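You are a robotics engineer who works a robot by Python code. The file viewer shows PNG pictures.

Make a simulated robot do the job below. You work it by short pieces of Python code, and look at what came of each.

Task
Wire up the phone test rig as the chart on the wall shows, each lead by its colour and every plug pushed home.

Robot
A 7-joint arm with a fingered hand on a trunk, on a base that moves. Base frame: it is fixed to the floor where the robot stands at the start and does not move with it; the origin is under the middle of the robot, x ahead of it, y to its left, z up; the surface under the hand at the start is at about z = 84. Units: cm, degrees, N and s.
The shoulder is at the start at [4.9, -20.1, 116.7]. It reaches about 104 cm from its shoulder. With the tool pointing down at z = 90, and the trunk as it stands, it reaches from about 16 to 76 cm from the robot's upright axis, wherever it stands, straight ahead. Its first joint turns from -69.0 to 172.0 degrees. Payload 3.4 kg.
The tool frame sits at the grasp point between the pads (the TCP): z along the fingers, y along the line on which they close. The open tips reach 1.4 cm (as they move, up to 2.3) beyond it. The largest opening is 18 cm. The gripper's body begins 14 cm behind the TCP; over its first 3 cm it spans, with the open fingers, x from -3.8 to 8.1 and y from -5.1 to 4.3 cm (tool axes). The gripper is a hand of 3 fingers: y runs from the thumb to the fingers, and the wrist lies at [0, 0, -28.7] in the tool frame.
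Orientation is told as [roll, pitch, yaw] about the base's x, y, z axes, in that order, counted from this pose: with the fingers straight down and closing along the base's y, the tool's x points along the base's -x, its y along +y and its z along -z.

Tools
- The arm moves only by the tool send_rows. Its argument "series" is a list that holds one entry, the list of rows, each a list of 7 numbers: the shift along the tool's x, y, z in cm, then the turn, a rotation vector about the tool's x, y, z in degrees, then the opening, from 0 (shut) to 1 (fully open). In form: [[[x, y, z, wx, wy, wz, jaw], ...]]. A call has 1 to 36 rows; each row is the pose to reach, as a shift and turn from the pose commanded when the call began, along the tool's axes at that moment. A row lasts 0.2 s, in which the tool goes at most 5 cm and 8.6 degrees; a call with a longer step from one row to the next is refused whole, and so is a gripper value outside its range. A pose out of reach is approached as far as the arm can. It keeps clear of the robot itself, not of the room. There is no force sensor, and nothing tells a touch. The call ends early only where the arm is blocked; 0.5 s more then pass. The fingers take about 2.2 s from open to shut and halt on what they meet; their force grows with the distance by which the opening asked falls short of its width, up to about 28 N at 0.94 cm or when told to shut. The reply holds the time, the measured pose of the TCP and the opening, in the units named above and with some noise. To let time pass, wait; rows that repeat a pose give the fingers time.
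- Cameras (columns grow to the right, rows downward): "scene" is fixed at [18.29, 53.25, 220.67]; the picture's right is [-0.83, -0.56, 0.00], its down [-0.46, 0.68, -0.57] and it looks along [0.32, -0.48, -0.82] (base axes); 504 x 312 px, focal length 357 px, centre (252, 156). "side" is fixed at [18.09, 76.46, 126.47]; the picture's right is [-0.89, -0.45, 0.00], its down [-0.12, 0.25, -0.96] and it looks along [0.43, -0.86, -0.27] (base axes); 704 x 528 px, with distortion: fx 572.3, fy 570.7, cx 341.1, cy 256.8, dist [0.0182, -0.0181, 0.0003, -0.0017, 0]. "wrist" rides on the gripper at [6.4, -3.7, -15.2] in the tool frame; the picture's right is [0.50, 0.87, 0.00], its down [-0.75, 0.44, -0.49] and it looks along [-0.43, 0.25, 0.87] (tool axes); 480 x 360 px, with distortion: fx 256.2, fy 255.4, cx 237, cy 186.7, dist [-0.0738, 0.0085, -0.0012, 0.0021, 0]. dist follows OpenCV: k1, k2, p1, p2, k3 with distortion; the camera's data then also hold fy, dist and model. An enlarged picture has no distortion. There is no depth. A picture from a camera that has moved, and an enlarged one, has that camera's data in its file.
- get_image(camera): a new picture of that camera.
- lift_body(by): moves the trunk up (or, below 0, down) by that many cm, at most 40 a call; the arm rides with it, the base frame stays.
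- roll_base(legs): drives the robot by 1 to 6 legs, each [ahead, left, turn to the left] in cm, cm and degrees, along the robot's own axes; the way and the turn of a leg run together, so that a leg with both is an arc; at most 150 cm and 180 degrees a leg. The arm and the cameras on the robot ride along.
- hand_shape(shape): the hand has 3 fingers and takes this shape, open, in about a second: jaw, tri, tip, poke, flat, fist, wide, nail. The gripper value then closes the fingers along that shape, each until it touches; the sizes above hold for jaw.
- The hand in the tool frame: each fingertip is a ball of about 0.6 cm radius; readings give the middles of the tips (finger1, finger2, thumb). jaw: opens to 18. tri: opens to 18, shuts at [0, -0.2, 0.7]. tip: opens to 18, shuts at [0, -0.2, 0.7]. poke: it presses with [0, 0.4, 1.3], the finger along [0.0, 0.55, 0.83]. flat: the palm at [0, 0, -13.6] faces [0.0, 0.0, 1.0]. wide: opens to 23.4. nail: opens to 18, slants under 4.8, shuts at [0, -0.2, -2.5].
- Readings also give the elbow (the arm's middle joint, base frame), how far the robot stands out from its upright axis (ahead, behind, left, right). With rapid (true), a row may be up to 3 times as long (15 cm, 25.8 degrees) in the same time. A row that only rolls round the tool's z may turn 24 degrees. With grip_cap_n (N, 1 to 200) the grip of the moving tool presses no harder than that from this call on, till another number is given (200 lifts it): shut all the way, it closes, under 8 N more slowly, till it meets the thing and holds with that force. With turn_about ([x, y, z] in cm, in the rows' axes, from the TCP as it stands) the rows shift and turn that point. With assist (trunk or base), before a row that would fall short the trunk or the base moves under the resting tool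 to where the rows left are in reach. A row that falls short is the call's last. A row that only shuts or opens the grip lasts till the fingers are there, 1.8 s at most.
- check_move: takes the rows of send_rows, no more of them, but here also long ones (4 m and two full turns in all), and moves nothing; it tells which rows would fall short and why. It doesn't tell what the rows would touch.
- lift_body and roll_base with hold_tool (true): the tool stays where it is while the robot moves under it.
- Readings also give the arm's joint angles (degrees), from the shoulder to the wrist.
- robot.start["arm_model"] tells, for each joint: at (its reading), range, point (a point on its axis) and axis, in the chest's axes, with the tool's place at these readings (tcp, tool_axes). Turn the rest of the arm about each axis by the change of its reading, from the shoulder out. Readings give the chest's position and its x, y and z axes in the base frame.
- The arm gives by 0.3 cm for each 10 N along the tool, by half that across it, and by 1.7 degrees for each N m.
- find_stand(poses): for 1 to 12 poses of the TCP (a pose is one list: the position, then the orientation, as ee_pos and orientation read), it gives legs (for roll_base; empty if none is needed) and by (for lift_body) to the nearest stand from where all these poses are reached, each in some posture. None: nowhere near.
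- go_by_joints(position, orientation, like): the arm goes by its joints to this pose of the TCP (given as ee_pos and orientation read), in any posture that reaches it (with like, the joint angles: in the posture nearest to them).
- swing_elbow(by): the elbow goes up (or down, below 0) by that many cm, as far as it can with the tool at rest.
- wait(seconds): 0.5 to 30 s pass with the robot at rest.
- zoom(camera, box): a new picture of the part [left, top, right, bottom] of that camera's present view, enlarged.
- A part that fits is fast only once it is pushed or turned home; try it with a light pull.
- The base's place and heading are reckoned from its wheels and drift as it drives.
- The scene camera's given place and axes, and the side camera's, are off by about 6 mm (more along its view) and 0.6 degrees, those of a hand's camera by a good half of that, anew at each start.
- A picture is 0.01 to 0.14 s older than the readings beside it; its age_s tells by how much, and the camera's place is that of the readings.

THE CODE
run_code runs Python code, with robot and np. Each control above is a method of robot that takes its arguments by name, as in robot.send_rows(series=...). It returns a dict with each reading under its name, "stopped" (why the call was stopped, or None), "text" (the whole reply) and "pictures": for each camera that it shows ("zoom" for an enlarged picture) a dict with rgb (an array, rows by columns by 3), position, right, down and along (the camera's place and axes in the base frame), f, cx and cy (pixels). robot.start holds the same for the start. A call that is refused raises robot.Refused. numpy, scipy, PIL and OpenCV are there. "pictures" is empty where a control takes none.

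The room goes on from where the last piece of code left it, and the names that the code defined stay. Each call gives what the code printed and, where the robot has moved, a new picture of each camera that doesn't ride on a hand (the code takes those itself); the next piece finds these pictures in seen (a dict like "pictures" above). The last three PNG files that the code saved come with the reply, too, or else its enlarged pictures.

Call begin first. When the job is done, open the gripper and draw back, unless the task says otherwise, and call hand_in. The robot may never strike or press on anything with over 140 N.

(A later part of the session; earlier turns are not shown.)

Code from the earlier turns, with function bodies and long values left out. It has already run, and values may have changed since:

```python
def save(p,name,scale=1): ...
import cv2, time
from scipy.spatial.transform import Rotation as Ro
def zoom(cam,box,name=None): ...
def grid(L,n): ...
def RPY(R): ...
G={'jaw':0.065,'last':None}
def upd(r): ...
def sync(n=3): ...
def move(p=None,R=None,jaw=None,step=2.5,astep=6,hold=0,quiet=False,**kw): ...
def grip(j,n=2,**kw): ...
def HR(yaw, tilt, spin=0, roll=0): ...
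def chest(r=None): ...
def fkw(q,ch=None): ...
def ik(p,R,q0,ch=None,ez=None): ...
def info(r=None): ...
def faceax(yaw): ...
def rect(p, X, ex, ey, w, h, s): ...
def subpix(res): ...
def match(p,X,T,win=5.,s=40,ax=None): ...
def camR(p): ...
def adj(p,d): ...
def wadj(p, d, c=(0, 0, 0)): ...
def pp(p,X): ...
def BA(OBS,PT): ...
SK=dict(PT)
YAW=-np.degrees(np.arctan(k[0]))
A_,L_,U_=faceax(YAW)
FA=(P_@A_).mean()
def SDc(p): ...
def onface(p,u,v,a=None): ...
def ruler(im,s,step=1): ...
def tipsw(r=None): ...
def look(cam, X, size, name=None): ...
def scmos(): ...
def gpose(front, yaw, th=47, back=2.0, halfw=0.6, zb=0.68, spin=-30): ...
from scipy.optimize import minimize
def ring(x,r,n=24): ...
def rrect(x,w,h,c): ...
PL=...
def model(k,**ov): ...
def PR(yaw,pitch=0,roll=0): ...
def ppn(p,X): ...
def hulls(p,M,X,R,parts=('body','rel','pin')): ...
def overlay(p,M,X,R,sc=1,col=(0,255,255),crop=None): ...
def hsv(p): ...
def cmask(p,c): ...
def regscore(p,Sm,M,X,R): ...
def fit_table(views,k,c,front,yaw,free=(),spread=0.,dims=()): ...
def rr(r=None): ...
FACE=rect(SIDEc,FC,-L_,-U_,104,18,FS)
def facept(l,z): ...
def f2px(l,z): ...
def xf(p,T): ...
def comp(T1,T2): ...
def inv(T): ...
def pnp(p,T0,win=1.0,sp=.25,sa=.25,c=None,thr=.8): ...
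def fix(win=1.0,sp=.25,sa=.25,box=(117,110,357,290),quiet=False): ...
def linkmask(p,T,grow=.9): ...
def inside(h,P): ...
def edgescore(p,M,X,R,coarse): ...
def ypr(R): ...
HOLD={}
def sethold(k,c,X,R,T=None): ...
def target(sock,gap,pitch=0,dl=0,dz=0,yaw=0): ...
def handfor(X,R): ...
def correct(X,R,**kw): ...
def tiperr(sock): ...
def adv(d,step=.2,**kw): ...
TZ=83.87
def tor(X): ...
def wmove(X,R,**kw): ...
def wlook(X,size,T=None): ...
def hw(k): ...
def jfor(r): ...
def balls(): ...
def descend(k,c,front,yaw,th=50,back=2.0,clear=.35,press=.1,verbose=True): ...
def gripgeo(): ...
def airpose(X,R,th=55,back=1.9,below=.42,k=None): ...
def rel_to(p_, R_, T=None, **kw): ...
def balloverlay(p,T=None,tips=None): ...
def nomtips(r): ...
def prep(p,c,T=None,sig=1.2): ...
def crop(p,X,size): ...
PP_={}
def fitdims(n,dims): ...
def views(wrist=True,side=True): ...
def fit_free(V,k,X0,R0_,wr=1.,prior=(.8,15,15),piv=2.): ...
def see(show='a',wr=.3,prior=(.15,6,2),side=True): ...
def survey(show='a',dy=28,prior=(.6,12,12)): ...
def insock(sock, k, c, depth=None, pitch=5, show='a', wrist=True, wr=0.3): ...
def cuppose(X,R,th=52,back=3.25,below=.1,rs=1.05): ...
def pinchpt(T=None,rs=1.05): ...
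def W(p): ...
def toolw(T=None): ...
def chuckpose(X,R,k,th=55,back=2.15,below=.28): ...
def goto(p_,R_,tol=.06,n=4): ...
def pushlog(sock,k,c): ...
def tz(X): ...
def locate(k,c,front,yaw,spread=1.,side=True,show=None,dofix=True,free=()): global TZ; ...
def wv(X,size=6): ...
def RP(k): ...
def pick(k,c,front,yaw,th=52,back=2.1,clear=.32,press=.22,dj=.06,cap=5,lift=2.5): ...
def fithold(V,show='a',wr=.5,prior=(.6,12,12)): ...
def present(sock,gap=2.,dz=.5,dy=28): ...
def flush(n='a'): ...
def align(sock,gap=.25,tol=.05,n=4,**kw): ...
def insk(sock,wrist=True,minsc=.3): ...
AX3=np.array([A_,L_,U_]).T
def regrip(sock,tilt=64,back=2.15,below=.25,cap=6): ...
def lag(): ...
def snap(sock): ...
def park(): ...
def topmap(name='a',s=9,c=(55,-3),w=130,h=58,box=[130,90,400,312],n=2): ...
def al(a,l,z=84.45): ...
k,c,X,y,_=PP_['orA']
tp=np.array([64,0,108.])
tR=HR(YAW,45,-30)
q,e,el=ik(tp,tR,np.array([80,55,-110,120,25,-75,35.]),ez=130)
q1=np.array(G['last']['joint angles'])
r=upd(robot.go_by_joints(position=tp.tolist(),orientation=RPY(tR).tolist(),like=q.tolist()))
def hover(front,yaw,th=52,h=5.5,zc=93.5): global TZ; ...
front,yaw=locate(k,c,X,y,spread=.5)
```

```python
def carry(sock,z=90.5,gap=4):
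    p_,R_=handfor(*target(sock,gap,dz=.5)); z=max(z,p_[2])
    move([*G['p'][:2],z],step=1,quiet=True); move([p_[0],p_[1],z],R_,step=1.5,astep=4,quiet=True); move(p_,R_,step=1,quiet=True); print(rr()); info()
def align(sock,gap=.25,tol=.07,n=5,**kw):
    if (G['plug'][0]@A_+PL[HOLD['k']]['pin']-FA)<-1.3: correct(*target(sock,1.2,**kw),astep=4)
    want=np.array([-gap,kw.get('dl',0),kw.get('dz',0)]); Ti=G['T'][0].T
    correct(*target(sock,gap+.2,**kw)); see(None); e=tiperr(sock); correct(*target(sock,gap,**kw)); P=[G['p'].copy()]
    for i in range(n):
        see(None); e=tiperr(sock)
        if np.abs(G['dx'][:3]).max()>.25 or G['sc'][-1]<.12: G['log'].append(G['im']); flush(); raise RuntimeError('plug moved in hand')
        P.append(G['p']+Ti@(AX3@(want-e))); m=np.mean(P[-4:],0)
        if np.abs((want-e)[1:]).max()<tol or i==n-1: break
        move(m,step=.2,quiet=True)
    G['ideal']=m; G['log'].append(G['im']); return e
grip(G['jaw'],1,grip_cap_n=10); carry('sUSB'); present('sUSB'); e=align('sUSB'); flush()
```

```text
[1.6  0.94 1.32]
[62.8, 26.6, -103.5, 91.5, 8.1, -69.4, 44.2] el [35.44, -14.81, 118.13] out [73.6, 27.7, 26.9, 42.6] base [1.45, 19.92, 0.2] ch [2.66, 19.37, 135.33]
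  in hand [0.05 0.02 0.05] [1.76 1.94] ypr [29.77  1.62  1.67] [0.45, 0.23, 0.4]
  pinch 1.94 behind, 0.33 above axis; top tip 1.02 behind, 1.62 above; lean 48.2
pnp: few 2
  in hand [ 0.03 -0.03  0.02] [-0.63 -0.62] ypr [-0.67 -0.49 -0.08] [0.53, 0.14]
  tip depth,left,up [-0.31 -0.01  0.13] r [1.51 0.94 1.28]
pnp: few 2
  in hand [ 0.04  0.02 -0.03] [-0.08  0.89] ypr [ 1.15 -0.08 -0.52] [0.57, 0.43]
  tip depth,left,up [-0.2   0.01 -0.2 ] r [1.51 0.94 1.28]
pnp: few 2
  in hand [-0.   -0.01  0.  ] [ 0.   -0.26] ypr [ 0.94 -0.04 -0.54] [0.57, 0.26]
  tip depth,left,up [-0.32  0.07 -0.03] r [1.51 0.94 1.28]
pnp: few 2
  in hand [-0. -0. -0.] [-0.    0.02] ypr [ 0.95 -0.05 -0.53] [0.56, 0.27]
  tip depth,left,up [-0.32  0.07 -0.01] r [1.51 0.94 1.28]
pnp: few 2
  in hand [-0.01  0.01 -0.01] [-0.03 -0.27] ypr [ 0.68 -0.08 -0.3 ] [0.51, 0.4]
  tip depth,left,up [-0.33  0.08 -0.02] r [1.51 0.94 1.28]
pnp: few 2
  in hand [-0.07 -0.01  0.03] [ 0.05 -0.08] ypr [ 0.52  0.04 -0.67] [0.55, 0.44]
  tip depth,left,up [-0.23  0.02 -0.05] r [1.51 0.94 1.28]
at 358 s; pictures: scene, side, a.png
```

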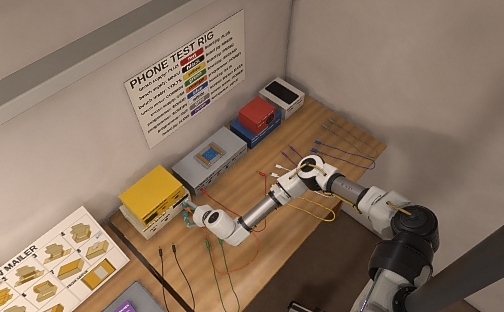

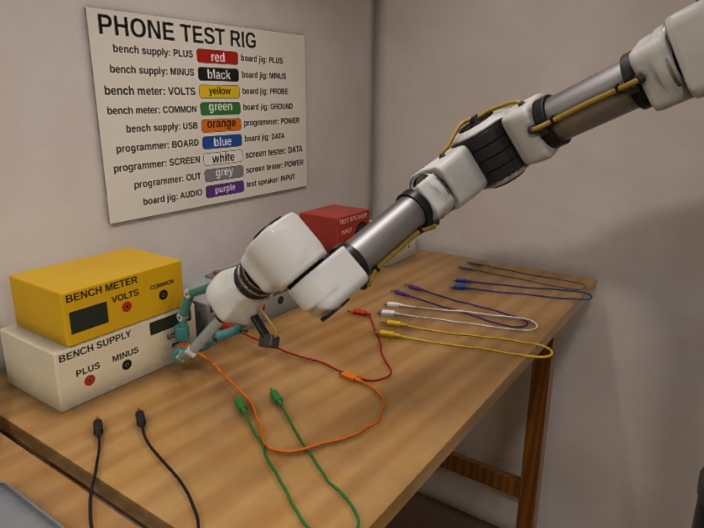

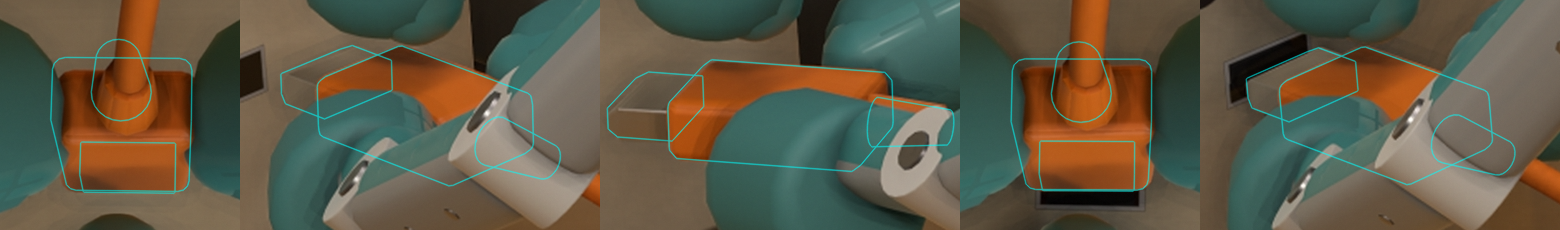

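```python
def fix(win=1.0,sp=.25,sa=.25,box=(117,110,357,290),quiet=False):
    if G.get('wide'): box=(60,90,420,360)
    p=W(zoom('wrist',box)); T,n,e=pnp(p,G['T'],win,sp,sa)
    if n<7 and box[0]>100:
        p=W(zoom('wrist',(60,90,420,360))); T,n,e=pnp(p,G['T'],win,sp,sa); G['wide']=True
    G['nfix']=n; c=np.array(G['last']['ee_pos'])
    if not quiet or n<5: print('fix n',n,'res %.3f'%e,'shift',T[0]@c+T[1]-c,'rot',Ro.from_matrix(T[0]).as_rotvec(degrees=True))
    return T,p
fix(); G['log']=[]; see(None); tiperr('sUSB')
V=G['V']; save(np.hstack([overlay(V[0],model('A'),HOLD['X'],HOLD['R'],1.5,crop=(500,450)),overlay(V[1],model('A'),HOLD['X'],HOLD['R'],1.6,crop=(700,450))]),'a.png')
```

```text
pnp: few 2
fix n 11 res 0.003 shift [ 0.03  0.16 -0.14] rot [-0.03  0.02  0.09]
  in hand [-0.02  0.02 -0.  ] [-0.05  0.42] ypr [ 1.04 -0.03 -0.42] [0.54, 0.4]
  tip depth,left,up [-0.29  0.06 -0.  ] r [1.51 0.94 1.28]
at 358 s; pictures: a.png
```

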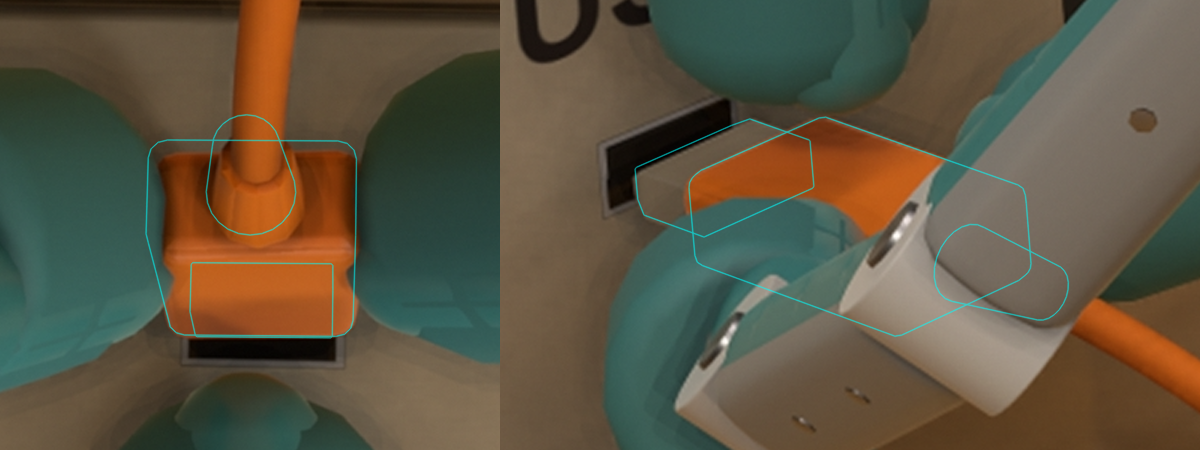

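```python
V=G['V']
fithold(V,None,wr=1.5,prior=(.4,10,6)); tiperr('sUSB'); G['log']=[G['im']]
e=align('sUSB',n=3)
l0=lag()
for i in range(3):
    move(G['ideal']+G['T'][0].T@A_*(.35*(i+1)),step=.12,quiet=True); snap('sUSB'); print('lag',lag()-l0,rr(),'front',(toolw(G['Tn'])[0]+toolw(G['Tn'])[1]@HOLD['X']-SK['sUSB'])@AX3)
    if (lag()-l0)[0]<-.2: break
flush()
```

```text
in hand [-0.02  0.    0.  ] [0.09 0.32] ypr [ 1.36  0.05 -1.62] [0.55, 0.42]
  tip depth,left,up [-0.31  0.08  0.  ] r [1.51 0.94 1.28]
  in hand [-0.01 -0.    0.01] [-0.04  0.4 ] ypr [ 0.33  0.05 -0.21] [0.55, 0.38]
  tip depth,left,up [-0.41 -0.06  0.06] r [1.51 0.94 1.28]
  in hand [ 0.   -0.01  0.  ] [-0.05 -0.06] ypr [-0.16 -0.51  0.32] [0.57, 0.39]
  tip depth,left,up [-0.3   0.08 -0.07] r [1.51 0.94 1.28]
  in hand [ 0.    0.01 -0.  ] [ 0.07 -0.13] ypr [-0.41 -0.43  0.51] [0.58, 0.38]
  tip depth,left,up [-0.25 -0.05 -0.05] r [1.51 0.94 1.28]
lag [-0.09  0.05  0.06] [1.51 0.94 1.28] front [-0.89  0.02  0.03]
lag [-0.08 -0.01  0.06] [1.51 0.98 1.28] front [-0.52 -0.04  0.03]
lag [0.02 0.05 0.1 ] [1.51 1.18 1.28] front [-0.07  0.02  0.07]
at 363 s; pictures: scene, side, a.png
```

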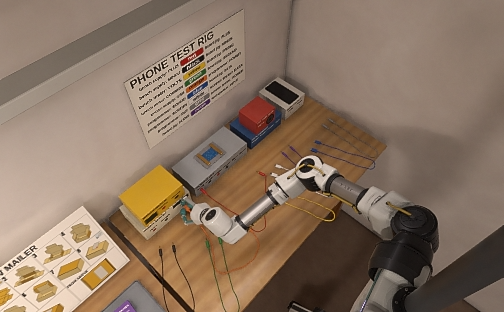

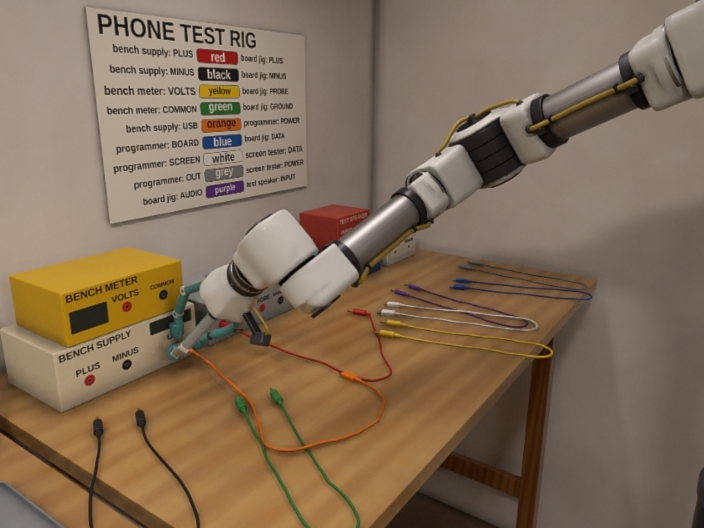

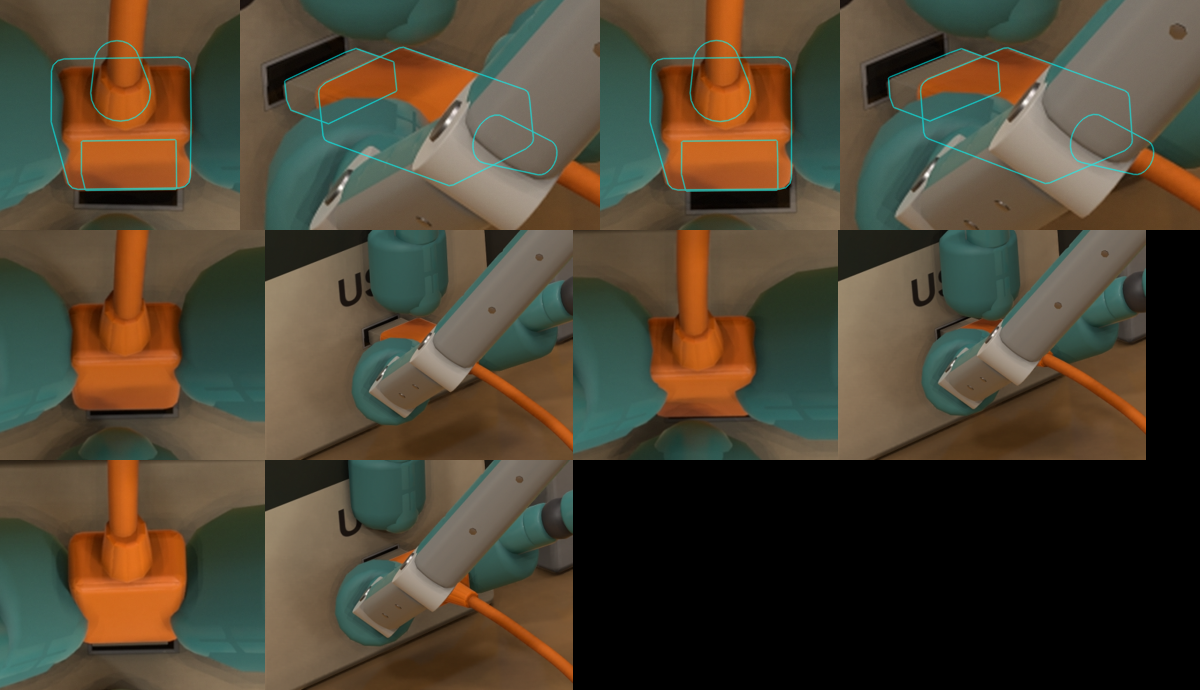

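```python
G['log']=[]; grip(jfor(2.1),grip_cap_n=200); move(G['p']-A_*1.2,step=.4,quiet=True); g=insock('sUSB','A','orange')
```

```text
sUSB gap 0.26 (depth 0.64) yaw -5.8 pitch 17.6 off [-0.01 -0.04] [0.88, 0.23]
at 366 s; pictures: scene, side, a.png
```

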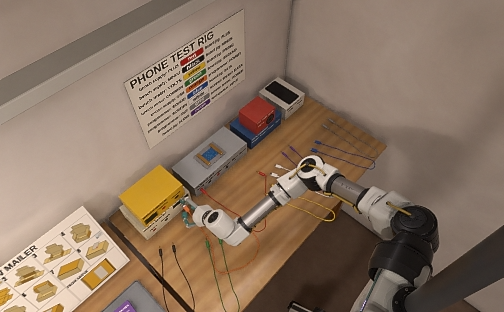

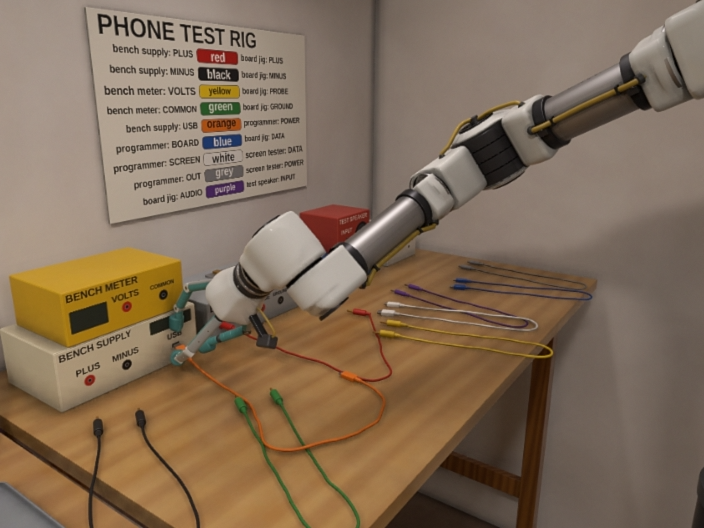

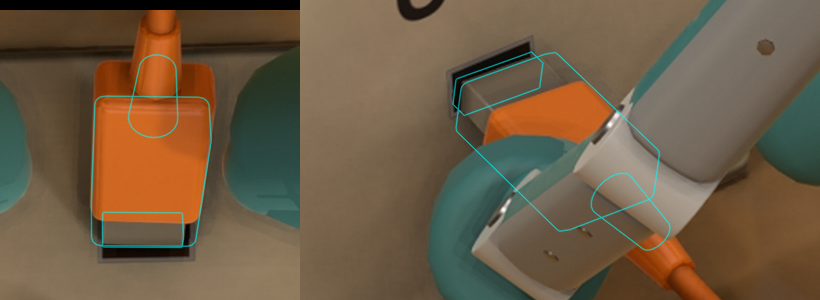

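```python
def insock(sock,k,c,show='a',wrist=True,wr=.7,d0=None):
    T=fix(quiet=True)[0]; G['Tn']=T; S0=SK[sock]; pin=PL[k]['pin']; M=model(k); usb='w' in PL[k]
    V=([wlook(S0-A_*2-U_*.3,7,T)] if wrist else [])+[look('side',S0-A_*1.8-U_*.3,9)]; V=[prep(v,c,T) for v in V]
    def un(x):
        R=PR(YAW+x[1]*25,x[2]*25,x[5]*40 if usb else 0); return S0+R[:,0]*(x[0]-pin)+L_*x[3]+U_*x[4],R
    V=[dict(p,norm=cv2.contourArea(hulls(p,M,*un(np.array([pin,0,0,0,0,0])))[0])) for p in V]
    M2=dict(M)
    def f(x,co):
        X,R=un(x); M2['pin']=np.minimum(M['pin'],[max(pin-x[0],.01),9,9])
        lim=max(0,np.hypot(x[1],x[2])*25-(3+3/max(x[0]-.1,.05)))     # a deep plug cannot stand crooked
        return -sum(wr*regscore(p,p['Sm'],M2,X,R)+edgescore(p,M2,X,R,co) for p in V)+.05*((x[3:5]/(.1 if x[0]<.4 else .05))**2).sum()+.01*(x[1:3]**2).sum()+.3*x[5]**2+.03*lim+2*max(0,x[0]-pin-.05)
    C=sorted((np.array([d,y,p,0,0,0]) for d in np.arange(0,pin+.1,.15) for y in(-.25,0,.25) for p in np.arange(0,1.3,.16)),key=lambda x:f(x,True))
    best=[]
    for x in C[:3]:
        for s,co in((.1,True),(.04,False)): x=minimize(f,x,args=(co,),method='Nelder-Mead',options=dict(initial_simplex=np.vstack([x,x+s*np.eye(6)]),xatol=.005,fatol=5e-4,maxfev=250)).x
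        best.append((f(x,False),x))
    x=min(best,key=lambda b:b[0])[1]; f(x,False); X,R=un(x); sethold(k,c,X,R,T); G['plug']=(X,R); G['V']=V
    G['sc']=[round(float(edgescore(p,M2,X,R,False)),2) for p in V]; G['rs']=[round(float(regscore(p,p['Sm'],M2,X,R)),2) for p in V]
    print(sock,'gap %.2f (depth %.2f) yaw %.1f pitch %.1f roll %.1f off'%(pin-x[0],x[0],x[1]*25,x[2]*25,x[5]*40*usb),x[3:5],G['sc'],G['rs'])
    if show: save(np.hstack([overlay(v,M2,X,R,1,crop=((300 if v['cam']=='wrist' else 520),300)) for v in V]),show+'.png')
    return pin-x[0]
g=insock('sUSB','A','orange')
```

```text
sUSB gap 0.95 (depth -0.05) yaw -5.9 pitch 21.0 roll 0.9 off [-0.02  0.03] [1.09, 0.54] [1.55, 0.25]
at 366 s; pictures: a.png
```

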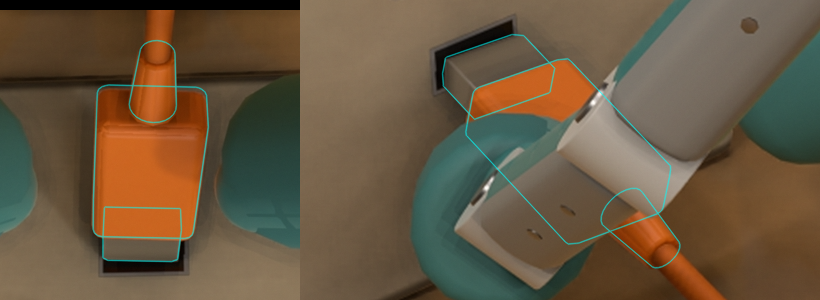

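```python
def regrip(sock,tilt=64,back=2.15,below=.25,cap=6,j=0.,dyaw=0):
    X,R=G['plug']; k=HOLD['k']; y,pit,_=ypr(R); th=tilt-pit
    p_,R_=chuckpose(X,R,k,th=th,back=back,below=below)
    Rn=HR(YAW+dyaw,tilt,-30); p_=p_+.7*R_[:,2]-.7*Rn[:,2]
    e=goto(p_,Rn,tol=.08); G['log'].append(cv2.resize(wv(X-R[:,0]*2),None,fx=230/260,fy=230/260))
    sethold(k,HOLD['c'],X,R,G['Tn']); r=grip(j,3,grip_cap_n=cap); print('regrip',e,rr())
G['log']=[]
regrip('sUSB',tilt=60,back=2.05,below=.1,cap=15,j=jfor(1.25),dyaw=-5)
see(None,wr=.7,prior=(.3,10,6)); gripgeo(); G['log'].append(G['im']); tiperr('sUSB'); flush()
```

```text
regrip (array([ 0.  , -0.01,  0.04]), 2) [1.37 0.55 1.12]
  in hand [-0.02 -0.   -0.12] [-9.29  2.2 ] ypr [-3.55 12.1   0.71] [0.31, 0.1]
  pinch 1.90 behind, 0.30 above axis; top tip 1.46 behind, 1.31 above; lean 48.4
  tip depth,left,up [ 0.14  0.1  -0.45] r [1.37 0.55 1.12]
at 370 s; pictures: scene, side, a.png
```

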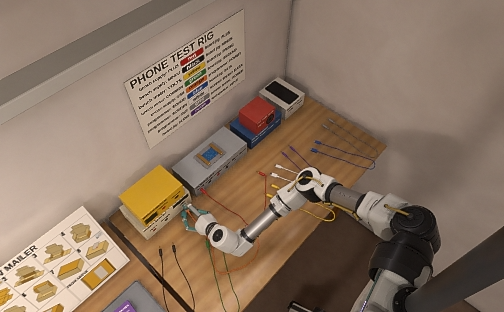

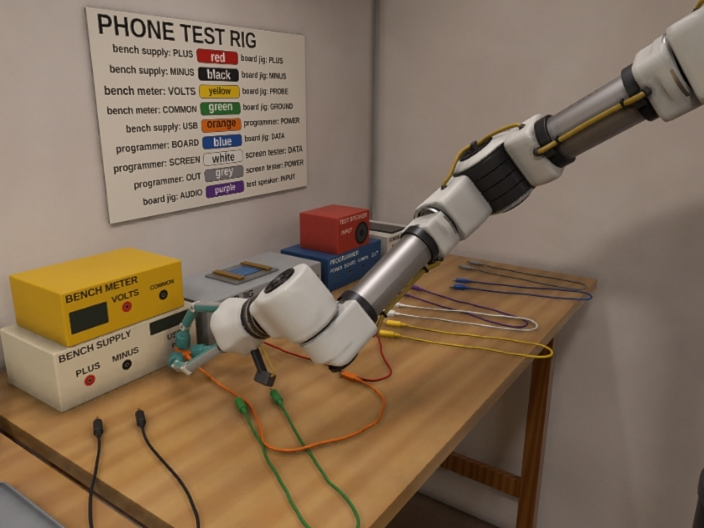

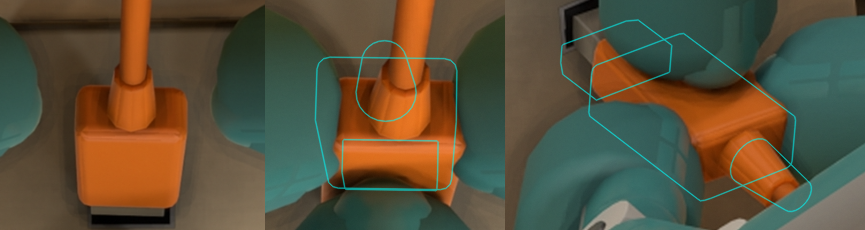

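```python
_model=model
def model(k,**ov):
    M=_model(k,**ov); m={**PL[k],**ov}
    M['rear']=ring(-m['L']+.015,m['d']/2-.04) if 'd' in m else rrect(-m['L']+.03,m['w']-.07,m['h']-.07,.1)
    return M
def edgescore(p,M,X,R,coarse):
    H=hulls(p,M,X,R,('body','rel','pin','rear')); tot=0; Gr=p['gr'][coarse]
    if 'g0' not in p: p['g0']={c:(np.ascontiguousarray(g[...,:3]),np.ascontiguousarray(g[...,3:])) for c,g in p['gr'].items()}
    gx,gy=p['g0'][coarse]; v=X-p['position']; behind=v@R[:,0]/np.linalg.norm(v)>.25
    for i,h in enumerate(H[:4 if behind else 3]):
        c=np.vstack([h,h[:1]]); L=np.r_[0,np.cumsum(np.linalg.norm(np.diff(c,axis=0),axis=1))]; n=[120,50,70,60][i]; s=(np.arange(n)+.5)/n*L[-1]
        P=np.c_[np.interp(s,L,c[:,0]),np.interp(s,L,c[:,1])]; t=np.roll(P,-1,0)-np.roll(P,1,0); t/=np.linalg.norm(t,axis=1)[:,None]+1e-9
        w=np.ones(n)*[1,.7,1.6,.8][i]
        if i==2: w*=~inside(H[0],P)
        if i==1: w*=np.where(inside(H[0],P),.7*behind,1)
        if i==3: w*=~inside(H[1],P)
        if i==0 and behind: w*=~inside(H[1],P)
        Pf=P.astype('f4')[None]; g=cv2.remap(gx,Pf,None,cv2.INTER_LINEAR)[0]*t[:,1:]-cv2.remap(gy,Pf,None,cv2.INTER_LINEAR)[0]*t[:,:1]
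        w=w*cv2.remap(p['vis'],Pf,None,cv2.INTER_LINEAR)[0]; g=np.linalg.norm(g,axis=1)
        tot+=(w*(g/(g+22)-.17)).sum()*L[-1]/n
    return tot/np.sqrt(p['norm'])/3
def fit_free(V,k,X0,R0_,wr=1.,prior=(.8,15,15),piv=2.):
    M=model(k); n=5 if 'd' in PL[k] else 6
    V=[dict(p,norm=cv2.contourArea(hulls(p,M,X0,R0_)[0])) for p in V]
    def un(x):
        R=R0_@Ro.from_rotvec([x[5]*50 if n==6 else 0,x[3]*25,x[4]*25],degrees=True).as_matrix(); return X0-R0_[:,0]*piv+R0_@x[:3]+R[:,0]*piv,R
    sg=np.array([prior[0]]*3+[prior[1]/25,prior[2]/25,prior[2]/50])[:n]
    def f(x,coarse):
        X,R=un(x); return -sum(wr*regscore(p,p['Sm'],M,X,R)+edgescore(p,M,X,R,coarse) for p in V)+.05*((x/sg)**2).sum()
    rs=np.random.default_rng(1); C=sorted([rs.normal(size=n)*np.minimum(sg,.4)*.6 for i in range(150)],key=lambda x:f(x,True)); best=[]
    for x in [np.zeros(n)]+C[:2]:
        for s,co in((.1,True),(.04,False)):
            x=minimize(f,x,args=(co,),method='Nelder-Mead',options=dict(initial_simplex=np.vstack([x,x+s*np.eye(n)]),xatol=.005,fatol=5e-4,maxfev=300)).x
        best.append((f(x,False),x))
    x=min(best,key=lambda b:b[0])[1]
    X,R=un(x); return X,R,[round(float(edgescore(p,M,X,R,False)),2) for p in V],x
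G['log']=[]; t=time.time(); fithold(G['V'],None,wr=1,prior=(.5,12,8)); gripgeo(); G['log'].append(G['im']); tiperr('sUSB'); print(time.time()-t); flush()
```

```text
in hand [0.05 0.01 0.2 ] [-6.66 -1.65] ypr [-5.08  5.41  1.57] [0.45, 0.09]
  pinch 1.96 behind, 0.11 above axis; top tip 1.64 behind, 1.17 above; lean 55.1
  tip depth,left,up [ 0.19  0.02 -0.58] r [1.37 0.55 1.12]
10.43699049949646
at 370 s; pictures: a.png
```

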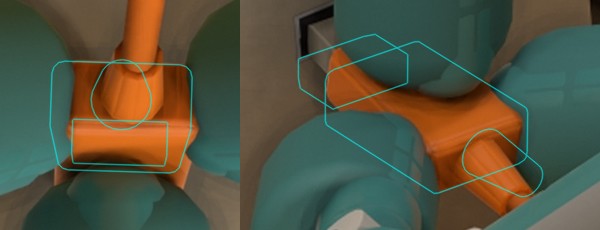

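```python
V=G['V']; M=model('A'); Xb,Rb=HOLD['X'].copy(),HOLD['R'].copy()
g=insock('sUSB','A','orange'); gripgeo()
for X_,R_ in((Xb,Rb),(HOLD['X'],HOLD['R'])):
    VV=[dict(p,norm=cv2.contourArea(hulls(p,M,Xb,Rb)[0])) for p in V]
    print([(round(regscore(p,p['Sm'],M,X_,R_),2),round(edgescore(p,M,X_,R_,False),2),round(edgescore(p,M,X_,R_,True),2)) for p in VV])
save(np.hstack([cv2.resize(np.dstack([(p['Sm']+1)*127,p['vis']*255,p['vis']*0]).astype('u1'),(400,300)) for p in V]),'b.png')
```

```text
sUSB gap 0.84 (depth 0.06) yaw -7.0 pitch 16.3 roll 0.2 off [-0.05 -0.01] [0.45, 0.31] [0.67, 0.31]
  pinch 1.94 behind, 0.05 above axis; top tip 1.41 behind, 1.03 above; lean 44.2
[(np.float64(0.63), np.float64(0.49), np.float64(0.76)), (np.float64(0.28), np.float64(0.09), np.float64(0.18))]
[(np.float64(0.5), np.float64(0.37), np.float64(0.61)), (np.float64(0.29), np.float64(0.2), np.float64(0.3))]
at 370 s; pictures: a.png, b.png
```

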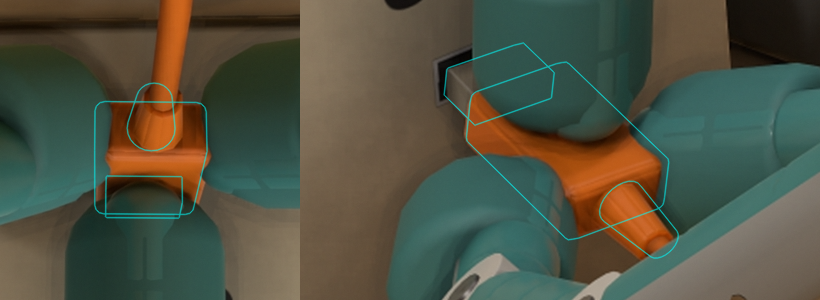

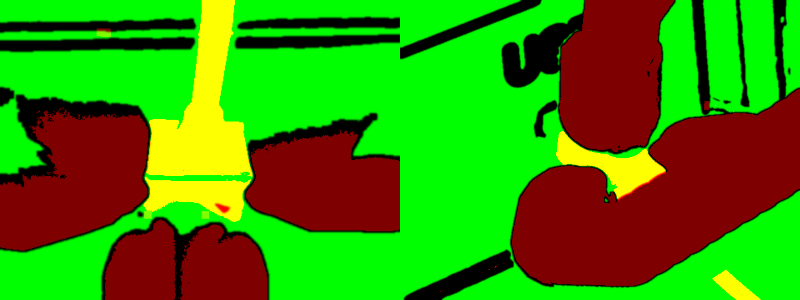

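```python
def fingermasks(p,T):
    c,R=toolw(T); sh=p['rgb'].shape[:2]; th=np.zeros(sh,'u1'); lk=np.zeros(sh,'u1'); zc=(c-p['position'])@p['along']; tt=np.arange(16)*np.pi/8
    for t in np.array(G['last']['fingertips']):
        r=np.hypot(*t[:2]); e=np.r_[t[:2]/r,0]; ang=np.radians(47-2.8*r); d=e*np.sin(ang)+[0,0,-np.cos(ang)]; o=e*np.cos(ang)+[0,0,np.sin(ang)]; s=np.cross(d,o); b=e*r+[0,0,.7]
        P=np.vstack([b+o*.55+d*h+rad*(np.outer(np.cos(tt),o)+np.outer(np.sin(tt),s)) for h,rad in((-.65,.6),(-.35,1.),(.3,1.22),(2.3,1.22))]+[b+.62*(np.outer(np.cos(tt),o)+np.outer(np.sin(tt),d))])
        cv2.fillConvexPoly(th,cv2.convexHull(ppn(p,P@R.T+c).astype('f4')).astype('i4'),1)
        J=[b+d*2.3,b+d*3.8,e*(r+4.05)+[0,0,-7.1],e*3+[0,0,-13.6]]
        if p['cam']=='side' and (R@e)@p['along']>.1 and (R@e)[2]<.3: continue     # the far side finger
        for a_,b_ in zip(J,J[1:]):
            for q in np.linspace(0,1,14):
                X=c+R@(a_+(b_-a_)*q); z=(X-p['position'])@p['along']
                if z>2: cv2.circle(lk,tuple(np.round(ppn(p,X[None])[0]).astype(int).tolist()),int(.88*p['f']/z),1,-1)
    return th>0,lk>0
def prep(p,c,T=None,sig=1.2):
    lab=np.sqrt(p['rgb'].astype('f4')+4)*16; out=dict(p); out['gr']={}
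    sob=lambda b:np.dstack([cv2.Sobel(b,-1,1,0,scale=1/8),cv2.Sobel(b,-1,0,1,scale=1/8)])
    for s in (3.5,sig): out['gr'][s>3]=sob(cv2.GaussianBlur(lab,(0,0),s))*s*2.5
    Sm=cmask(p,c); k=lambda n:np.ones((n,n),'u1'); fg=cv2.morphologyEx((Sm>0).astype('u1'),cv2.MORPH_CLOSE,k(9))>0
    occ=(cv2.morphologyEx((Sm==0).astype('u1'),cv2.MORPH_OPEN,k(3))>0)&~fg; vis=np.ones(Sm.shape,'f4'); same=np.zeros(Sm.shape,bool)
    if T is not None:
        th,lk=fingermasks(p,T); neutral=c in('white','grey','black')
        if neutral:
            h,s_,v=hsv(p); fg&=~(th&(h>60)&(h<220)&(s_>.1)); fg&=~lk
        occ|=(th|lk)&~fg
        H,W_=Sm.shape; uu,vv=np.meshgrid(np.arange(W_),np.arange(H)); d=((uu-p['cx'])/p['f'])[...,None]*p['right']+((vv-p['cy'])/p['f'])[...,None]*p['down']+p['along']
        Y=p['position']+d*((FA-p['position']@A_)/(d@A_))[...,None]; x,y=f2px(Y@L_,Y@U_); up=Y@U_>TZ-.2
        bg=cv2.remap(FACE,x.astype('f4'),y.astype('f4'),cv2.INTER_CUBIC)
        same=(cmask(dict(rgb=bg),c)>0)&up
        if neutral: same|=up
        same=cv2.dilate(same.astype('u1'),k(9))>0
        a,b=sob(cv2.GaussianBlur(np.sqrt(bg.astype('f4')+4)*16,(0,0),2.)),sob(cv2.GaussianBlur(lab,(0,0),2.)); bl=lambda v:cv2.GaussianBlur(v,(0,0),2.5)
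        aa,bb,ab=bl((a*a).sum(2)),bl((b*b).sum(2)),bl((a*b).sum(2))
        vis=1-cv2.GaussianBlur(((ab/np.sqrt(aa*bb+1e-6)>.75)&(aa>3)&up).astype('f4'),(0,0),1)
        same&=fg|neutral
    out['Sm']=np.where(occ|same,0,np.where(fg,1,-1)).astype('f4')
    out['vis']=vis*cv2.GaussianBlur((cv2.dilate(occ.astype('u1'),k(7))==0).astype('f4'),(0,0),1)
    return out
G['log']=[]
correct(*target('sUSB',.15,pitch=14,yaw=-5),step=.3); correct(*target('sUSB',1.8,dz=.4),step=.4); survey(None); G['log'].append(G['im']); print(rr())
G['log'].append(np.hstack([cv2.resize(np.dstack([(p['Sm']+1)*127,p['vis']*255,p['vis']*0]).astype('u1'),(200,150)) for p in G['V']])); flush()
```

```text
in hand [-0.11 -0.   -0.07] [-11.82   2.49] ypr [ 30.2  -11.98  -2.61] [0.15, 0.01, 0.19]
  pinch 1.92 behind, 0.02 above axis; top tip 1.68 behind, 0.91 above; lean 56.1
[1.42 0.26 1.23]
at 375 s; pictures: scene, side, a.png
```

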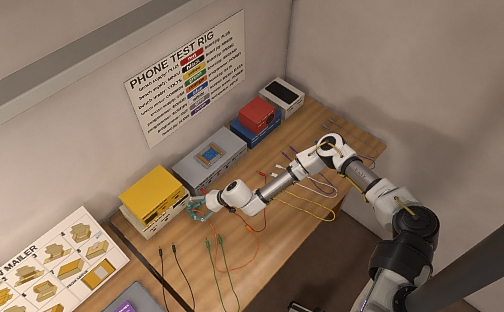

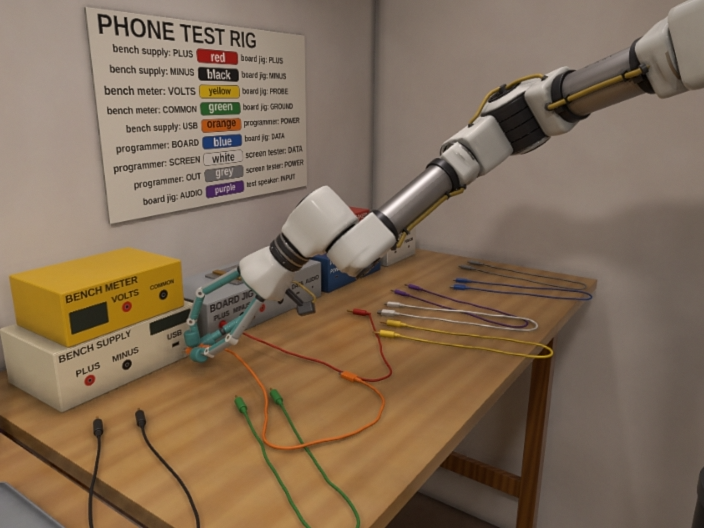

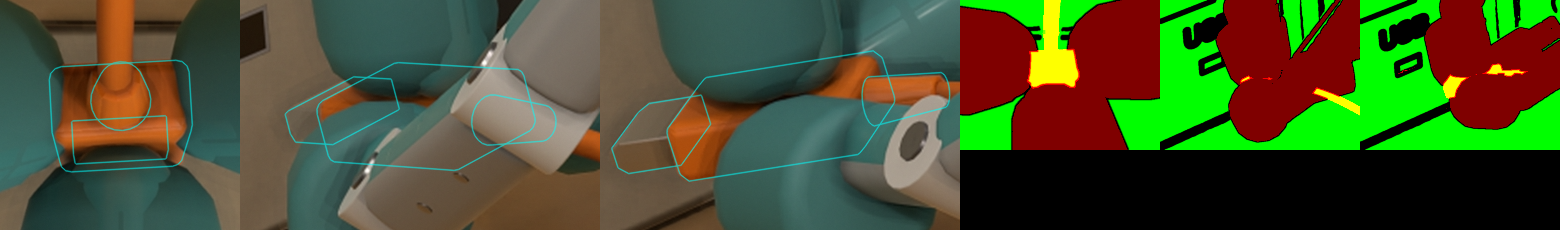

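```python
correct(*target('sUSB',1.6,dz=.3),step=.5); survey(None,prior=(.3,6,6)); G['log']=[G['im']]
correct(*target('sUSB',1.0),astep=4); correct(*target('sUSB',.3)); see(None,prior=(.08,2,1)); tiperr('sUSB'); flush()
V=G['V']; save(np.hstack([overlay(V[0],model('A'),HOLD['X'],HOLD['R'],1.3,crop=(400,400)),overlay(V[1],model('A'),HOLD['X'],HOLD['R'],1.6,crop=(700,400))]),'b.png')
```

```text
in hand [-0.01 -0.02 -0.  ] [0.31 1.  ] ypr [28.69  0.45  2.43] [0.27, 0.11, 0.17]
  pinch 1.90 behind, 0.02 above axis; top tip 1.66 behind, 0.91 above; lean 55.8
  in hand [ 0.02 -0.01  0.02] [-0.87 -0.05] ypr [ 0.02 -1.02  0.08] [0.21, 0.12]
  tip depth,left,up [-0.27  0.   -0.07] r [1.42 0.26 1.23]
at 383 s; pictures: scene, side, a.png, b.png
```

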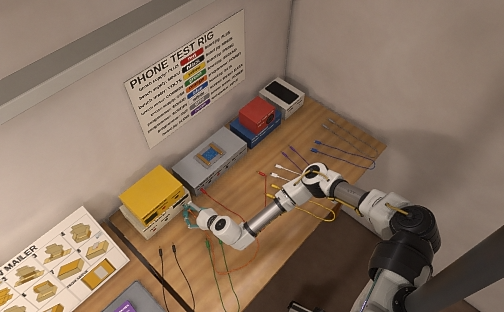

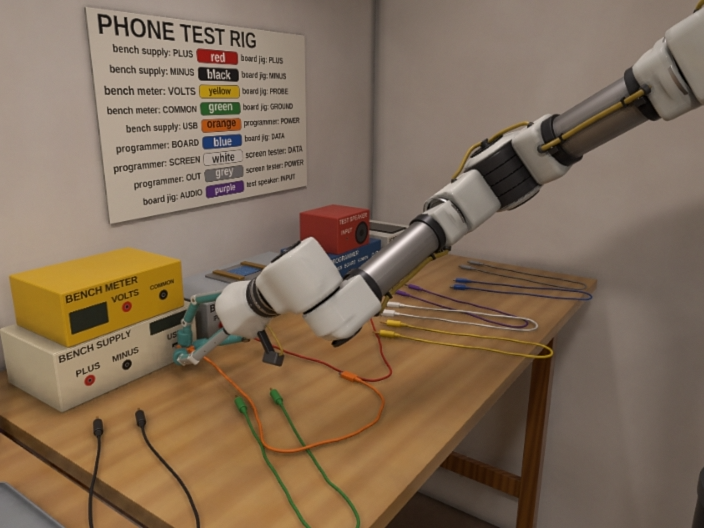

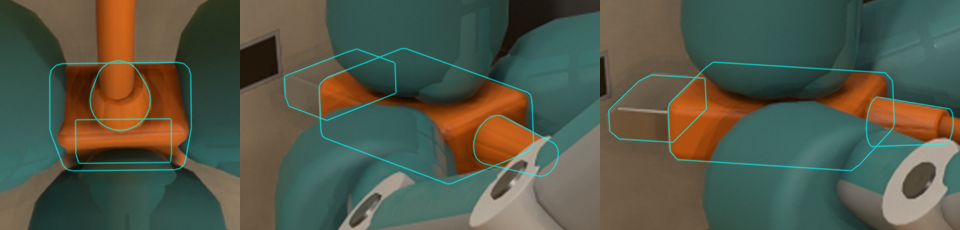

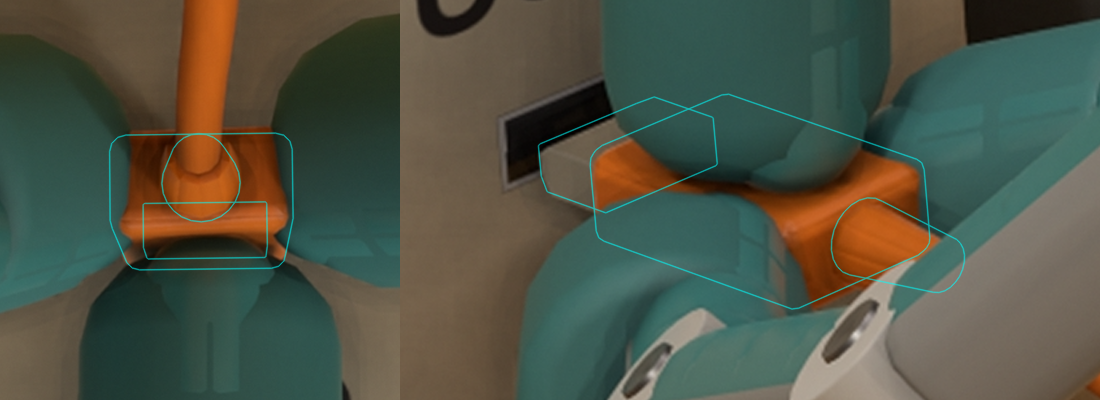

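```python
def front_now(sock):
    c,R=toolw(G['Tn']); return (c+R@HOLD['X']-SK[sock])@AX3
def push(sock,d,n,maxlag=.9,l0=None,log=True):
    l0=lag() if l0 is None else l0
    for i in range(n):
        adv(d,step=.1)
        if log: snap(sock)
        else: G['Tn']=fix(quiet=True)[0]
        lg=lag()-l0; print('  lag',lg,'gap if no slip',front_now(sock)*[-1,1,1],rr())
        if lg[0]<-maxlag: break
    return l0,lg
l0=lag(); move(G['p']+[0,0,.06],quiet=True); G['log']=[]
l0,lg=push('sUSB',.25,4,.3,l0); flush()
```

```text
lag [-0.02  0.04 -0.01] gap if no slip [0.94 0.04 0.  ] [1.42 0.26 1.23]
  lag [-0.14  0.03  0.04] gap if no slip [0.81 0.03 0.05] [1.42 0.15 1.23]
  lag [-0.22  0.04  0.05] gap if no slip [0.64 0.04 0.05] [1.27 0.15 1.29]
  lag [-0.3   0.06  0.06] gap if no slip [0.47 0.07 0.06] [1.35 0.09 1.29]
at 387 s; pictures: scene, side, a.png
```

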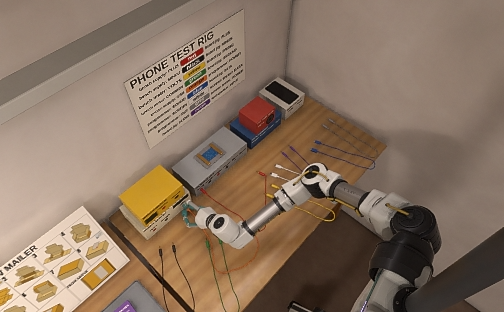

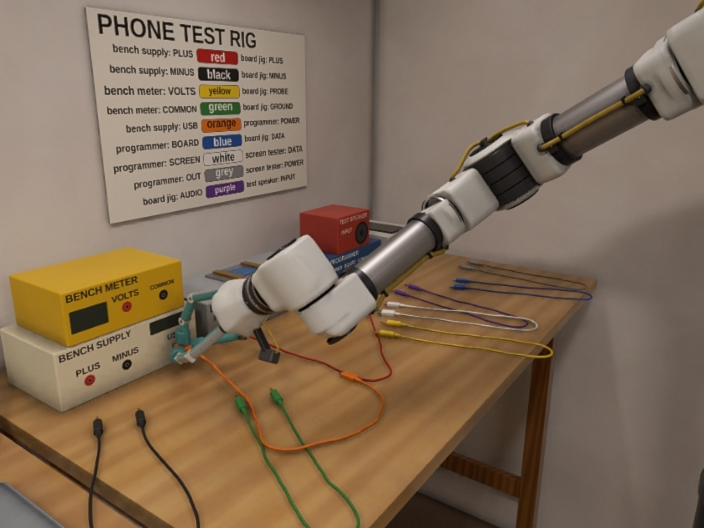

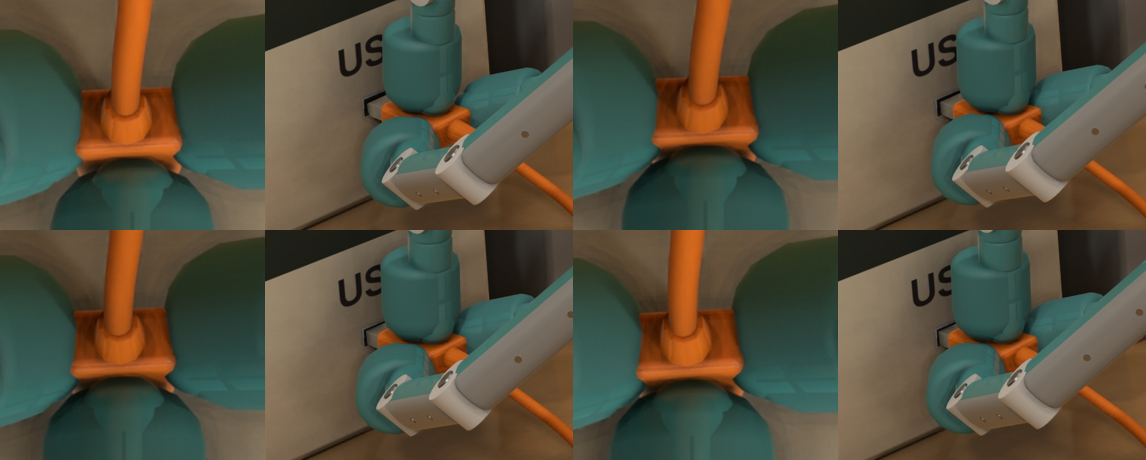

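```python
adv(-.2,step=.1); G['Tn']=fix(quiet=True)[0]
a=look('side',SK['sUSB']-A_*.4,4); b=look('scene',SK['sUSB']-A_*.5,8)
o=a['rgb'].copy(); M=model('A')
for d,col in((0,(0,255,255)),):
    P=SK['sUSB']+rrect(0,1.2,.45,.02)@PR(YAW).T; cv2.polylines(o,[(ppn(a,P)*16).astype('i4')],True,col,1,cv2.LINE_AA,4)
    P=SK['sUSB']-A_*.9+rrect(0,1.55,.87,.1)@PR(YAW).T; cv2.polylines(o,[(ppn(a,P)*16).astype('i4')],True,(255,255,0),1,cv2.LINE_AA,4)
save(grid([np.clip(o*1.5,0,255).astype('u1')[60:460,100:650],b['rgb']],2),'a.png')
```

```text
at 389 s; pictures: scene, side, a.png
```

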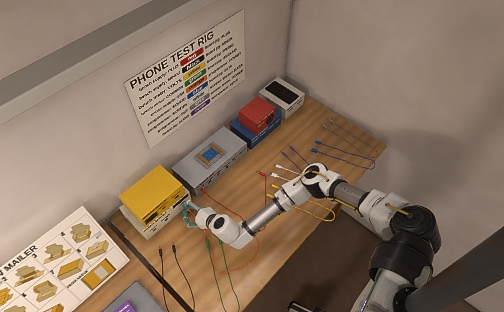

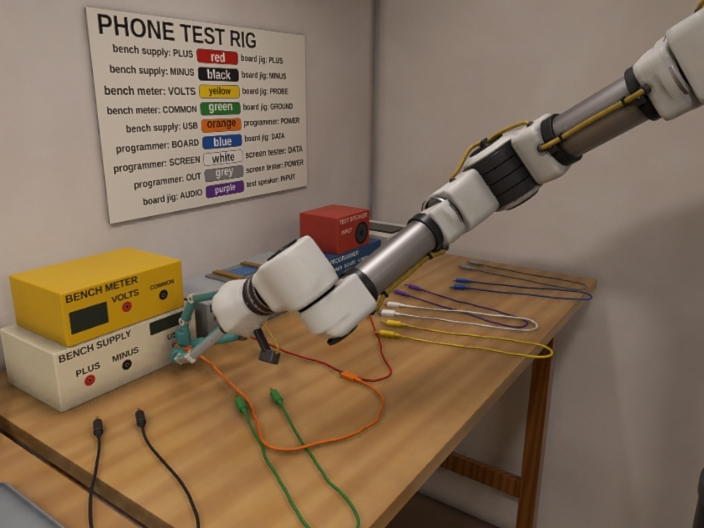

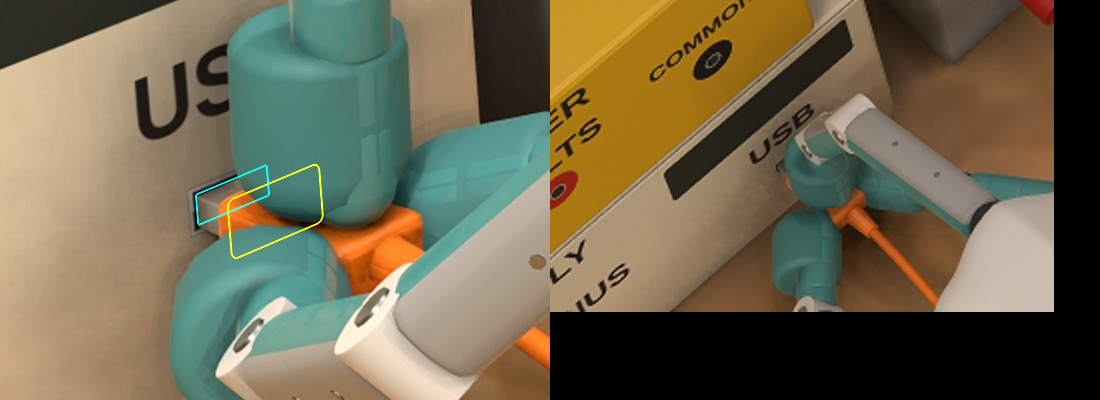

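```python
G['log']=[]; grip(G['jaw'],2,grip_cap_n=30); print(rr())
def mouth(sock):
    a=look('side',SK[sock]-A_*1.2,5); o=np.clip(a['rgb']*1.4,0,255).astype('u1'); k=HOLD['k']; M=model(k); n=len(M['body'])//4
    for g,col in((0,(0,255,255)),(PL[k]['pin'],(255,255,0))):
        P=SK[sock]-A_*g+(M['body'][n:2*n]*[0,1,1])@PR(YAW).T; cv2.polylines(o,[(ppn(a,P)*16).astype('i4')],True,col,1,cv2.LINE_AA,4)
    u,v=ppn(a,SK[sock][None])[0].astype(int); s=a['f']/((SK[sock]-a['position'])@a['along']); w=int(s*4.6); x0=max(0,u-int(s*1.2)); y0=max(0,v-int(s*1.1))
    return cv2.resize(o[y0:y0+int(w*230/360),x0:x0+w],(360,230),interpolation=cv2.INTER_AREA)
def snap(sock):
    G['Tn']=fix(quiet=True)[0]; G['log'].append(mouth(sock))
l0,lg=push('sUSB',.25,4,.7,l0); flush()
```

```text
[1.39 0.07 1.29]
  lag [-0.33  0.09 -0.05] gap if no slip [ 0.45  0.1  -0.04] [1.38 0.06 1.29]
  lag [-0.48  0.08 -0.05] gap if no slip [ 0.35  0.09 -0.05] [1.38 0.12 1.29]
  lag [-0.56  0.08 -0.08] gap if no slip [ 0.19  0.09 -0.08] [1.38 0.12 1.29]
  lag [-0.48  0.12 -0.02] gap if no slip [-0.14  0.12 -0.02] [1.38 0.13 1.29]
at 395 s; pictures: scene, side, a.png
```

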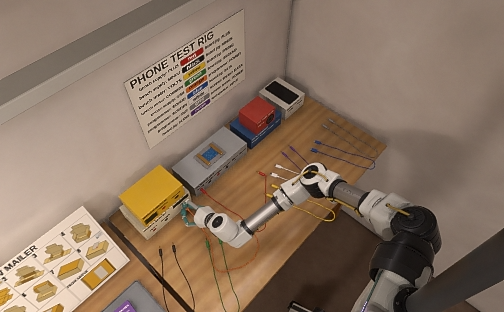

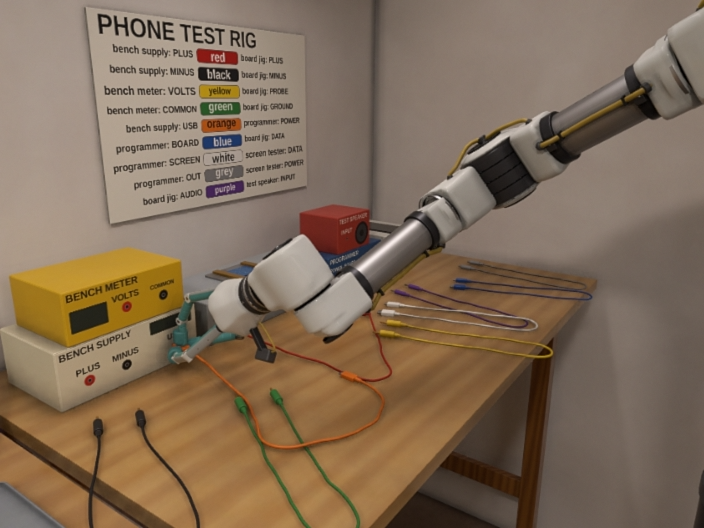

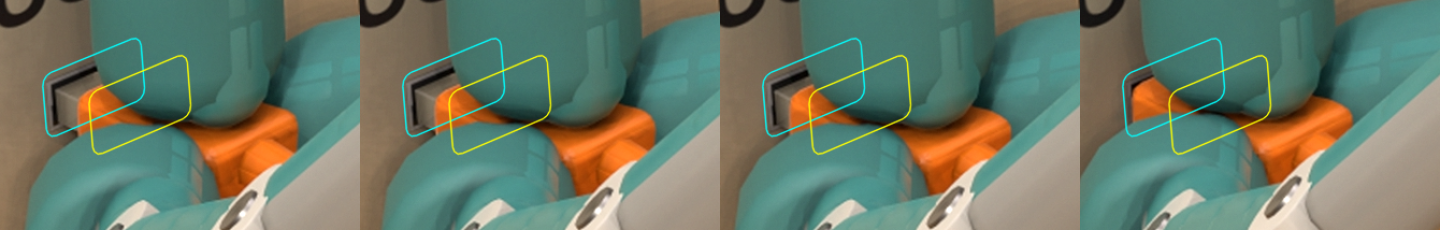

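```python
G['log']=[]; l0,lg=push('sUSB',.2,4,.85,l0); flush()
```

```text
lag [-0.59  0.14  0.06] gap if no slip [-0.23  0.14  0.06] [1.38 0.13 1.29]
  lag [-0.72  0.15  0.08] gap if no slip [-0.3   0.16  0.08] [1.38 0.13 1.29]
  lag [-0.3  -0.07  0.34] gap if no slip [-0.93 -0.07  0.34] [0.52 1.15 0.7 ]
  lag [-0.44  0.1   0.63] gap if no slip [-0.99  0.1   0.65] [0.98 0.36 1.08]
at 400 s; pictures: scene, side, a.png
```

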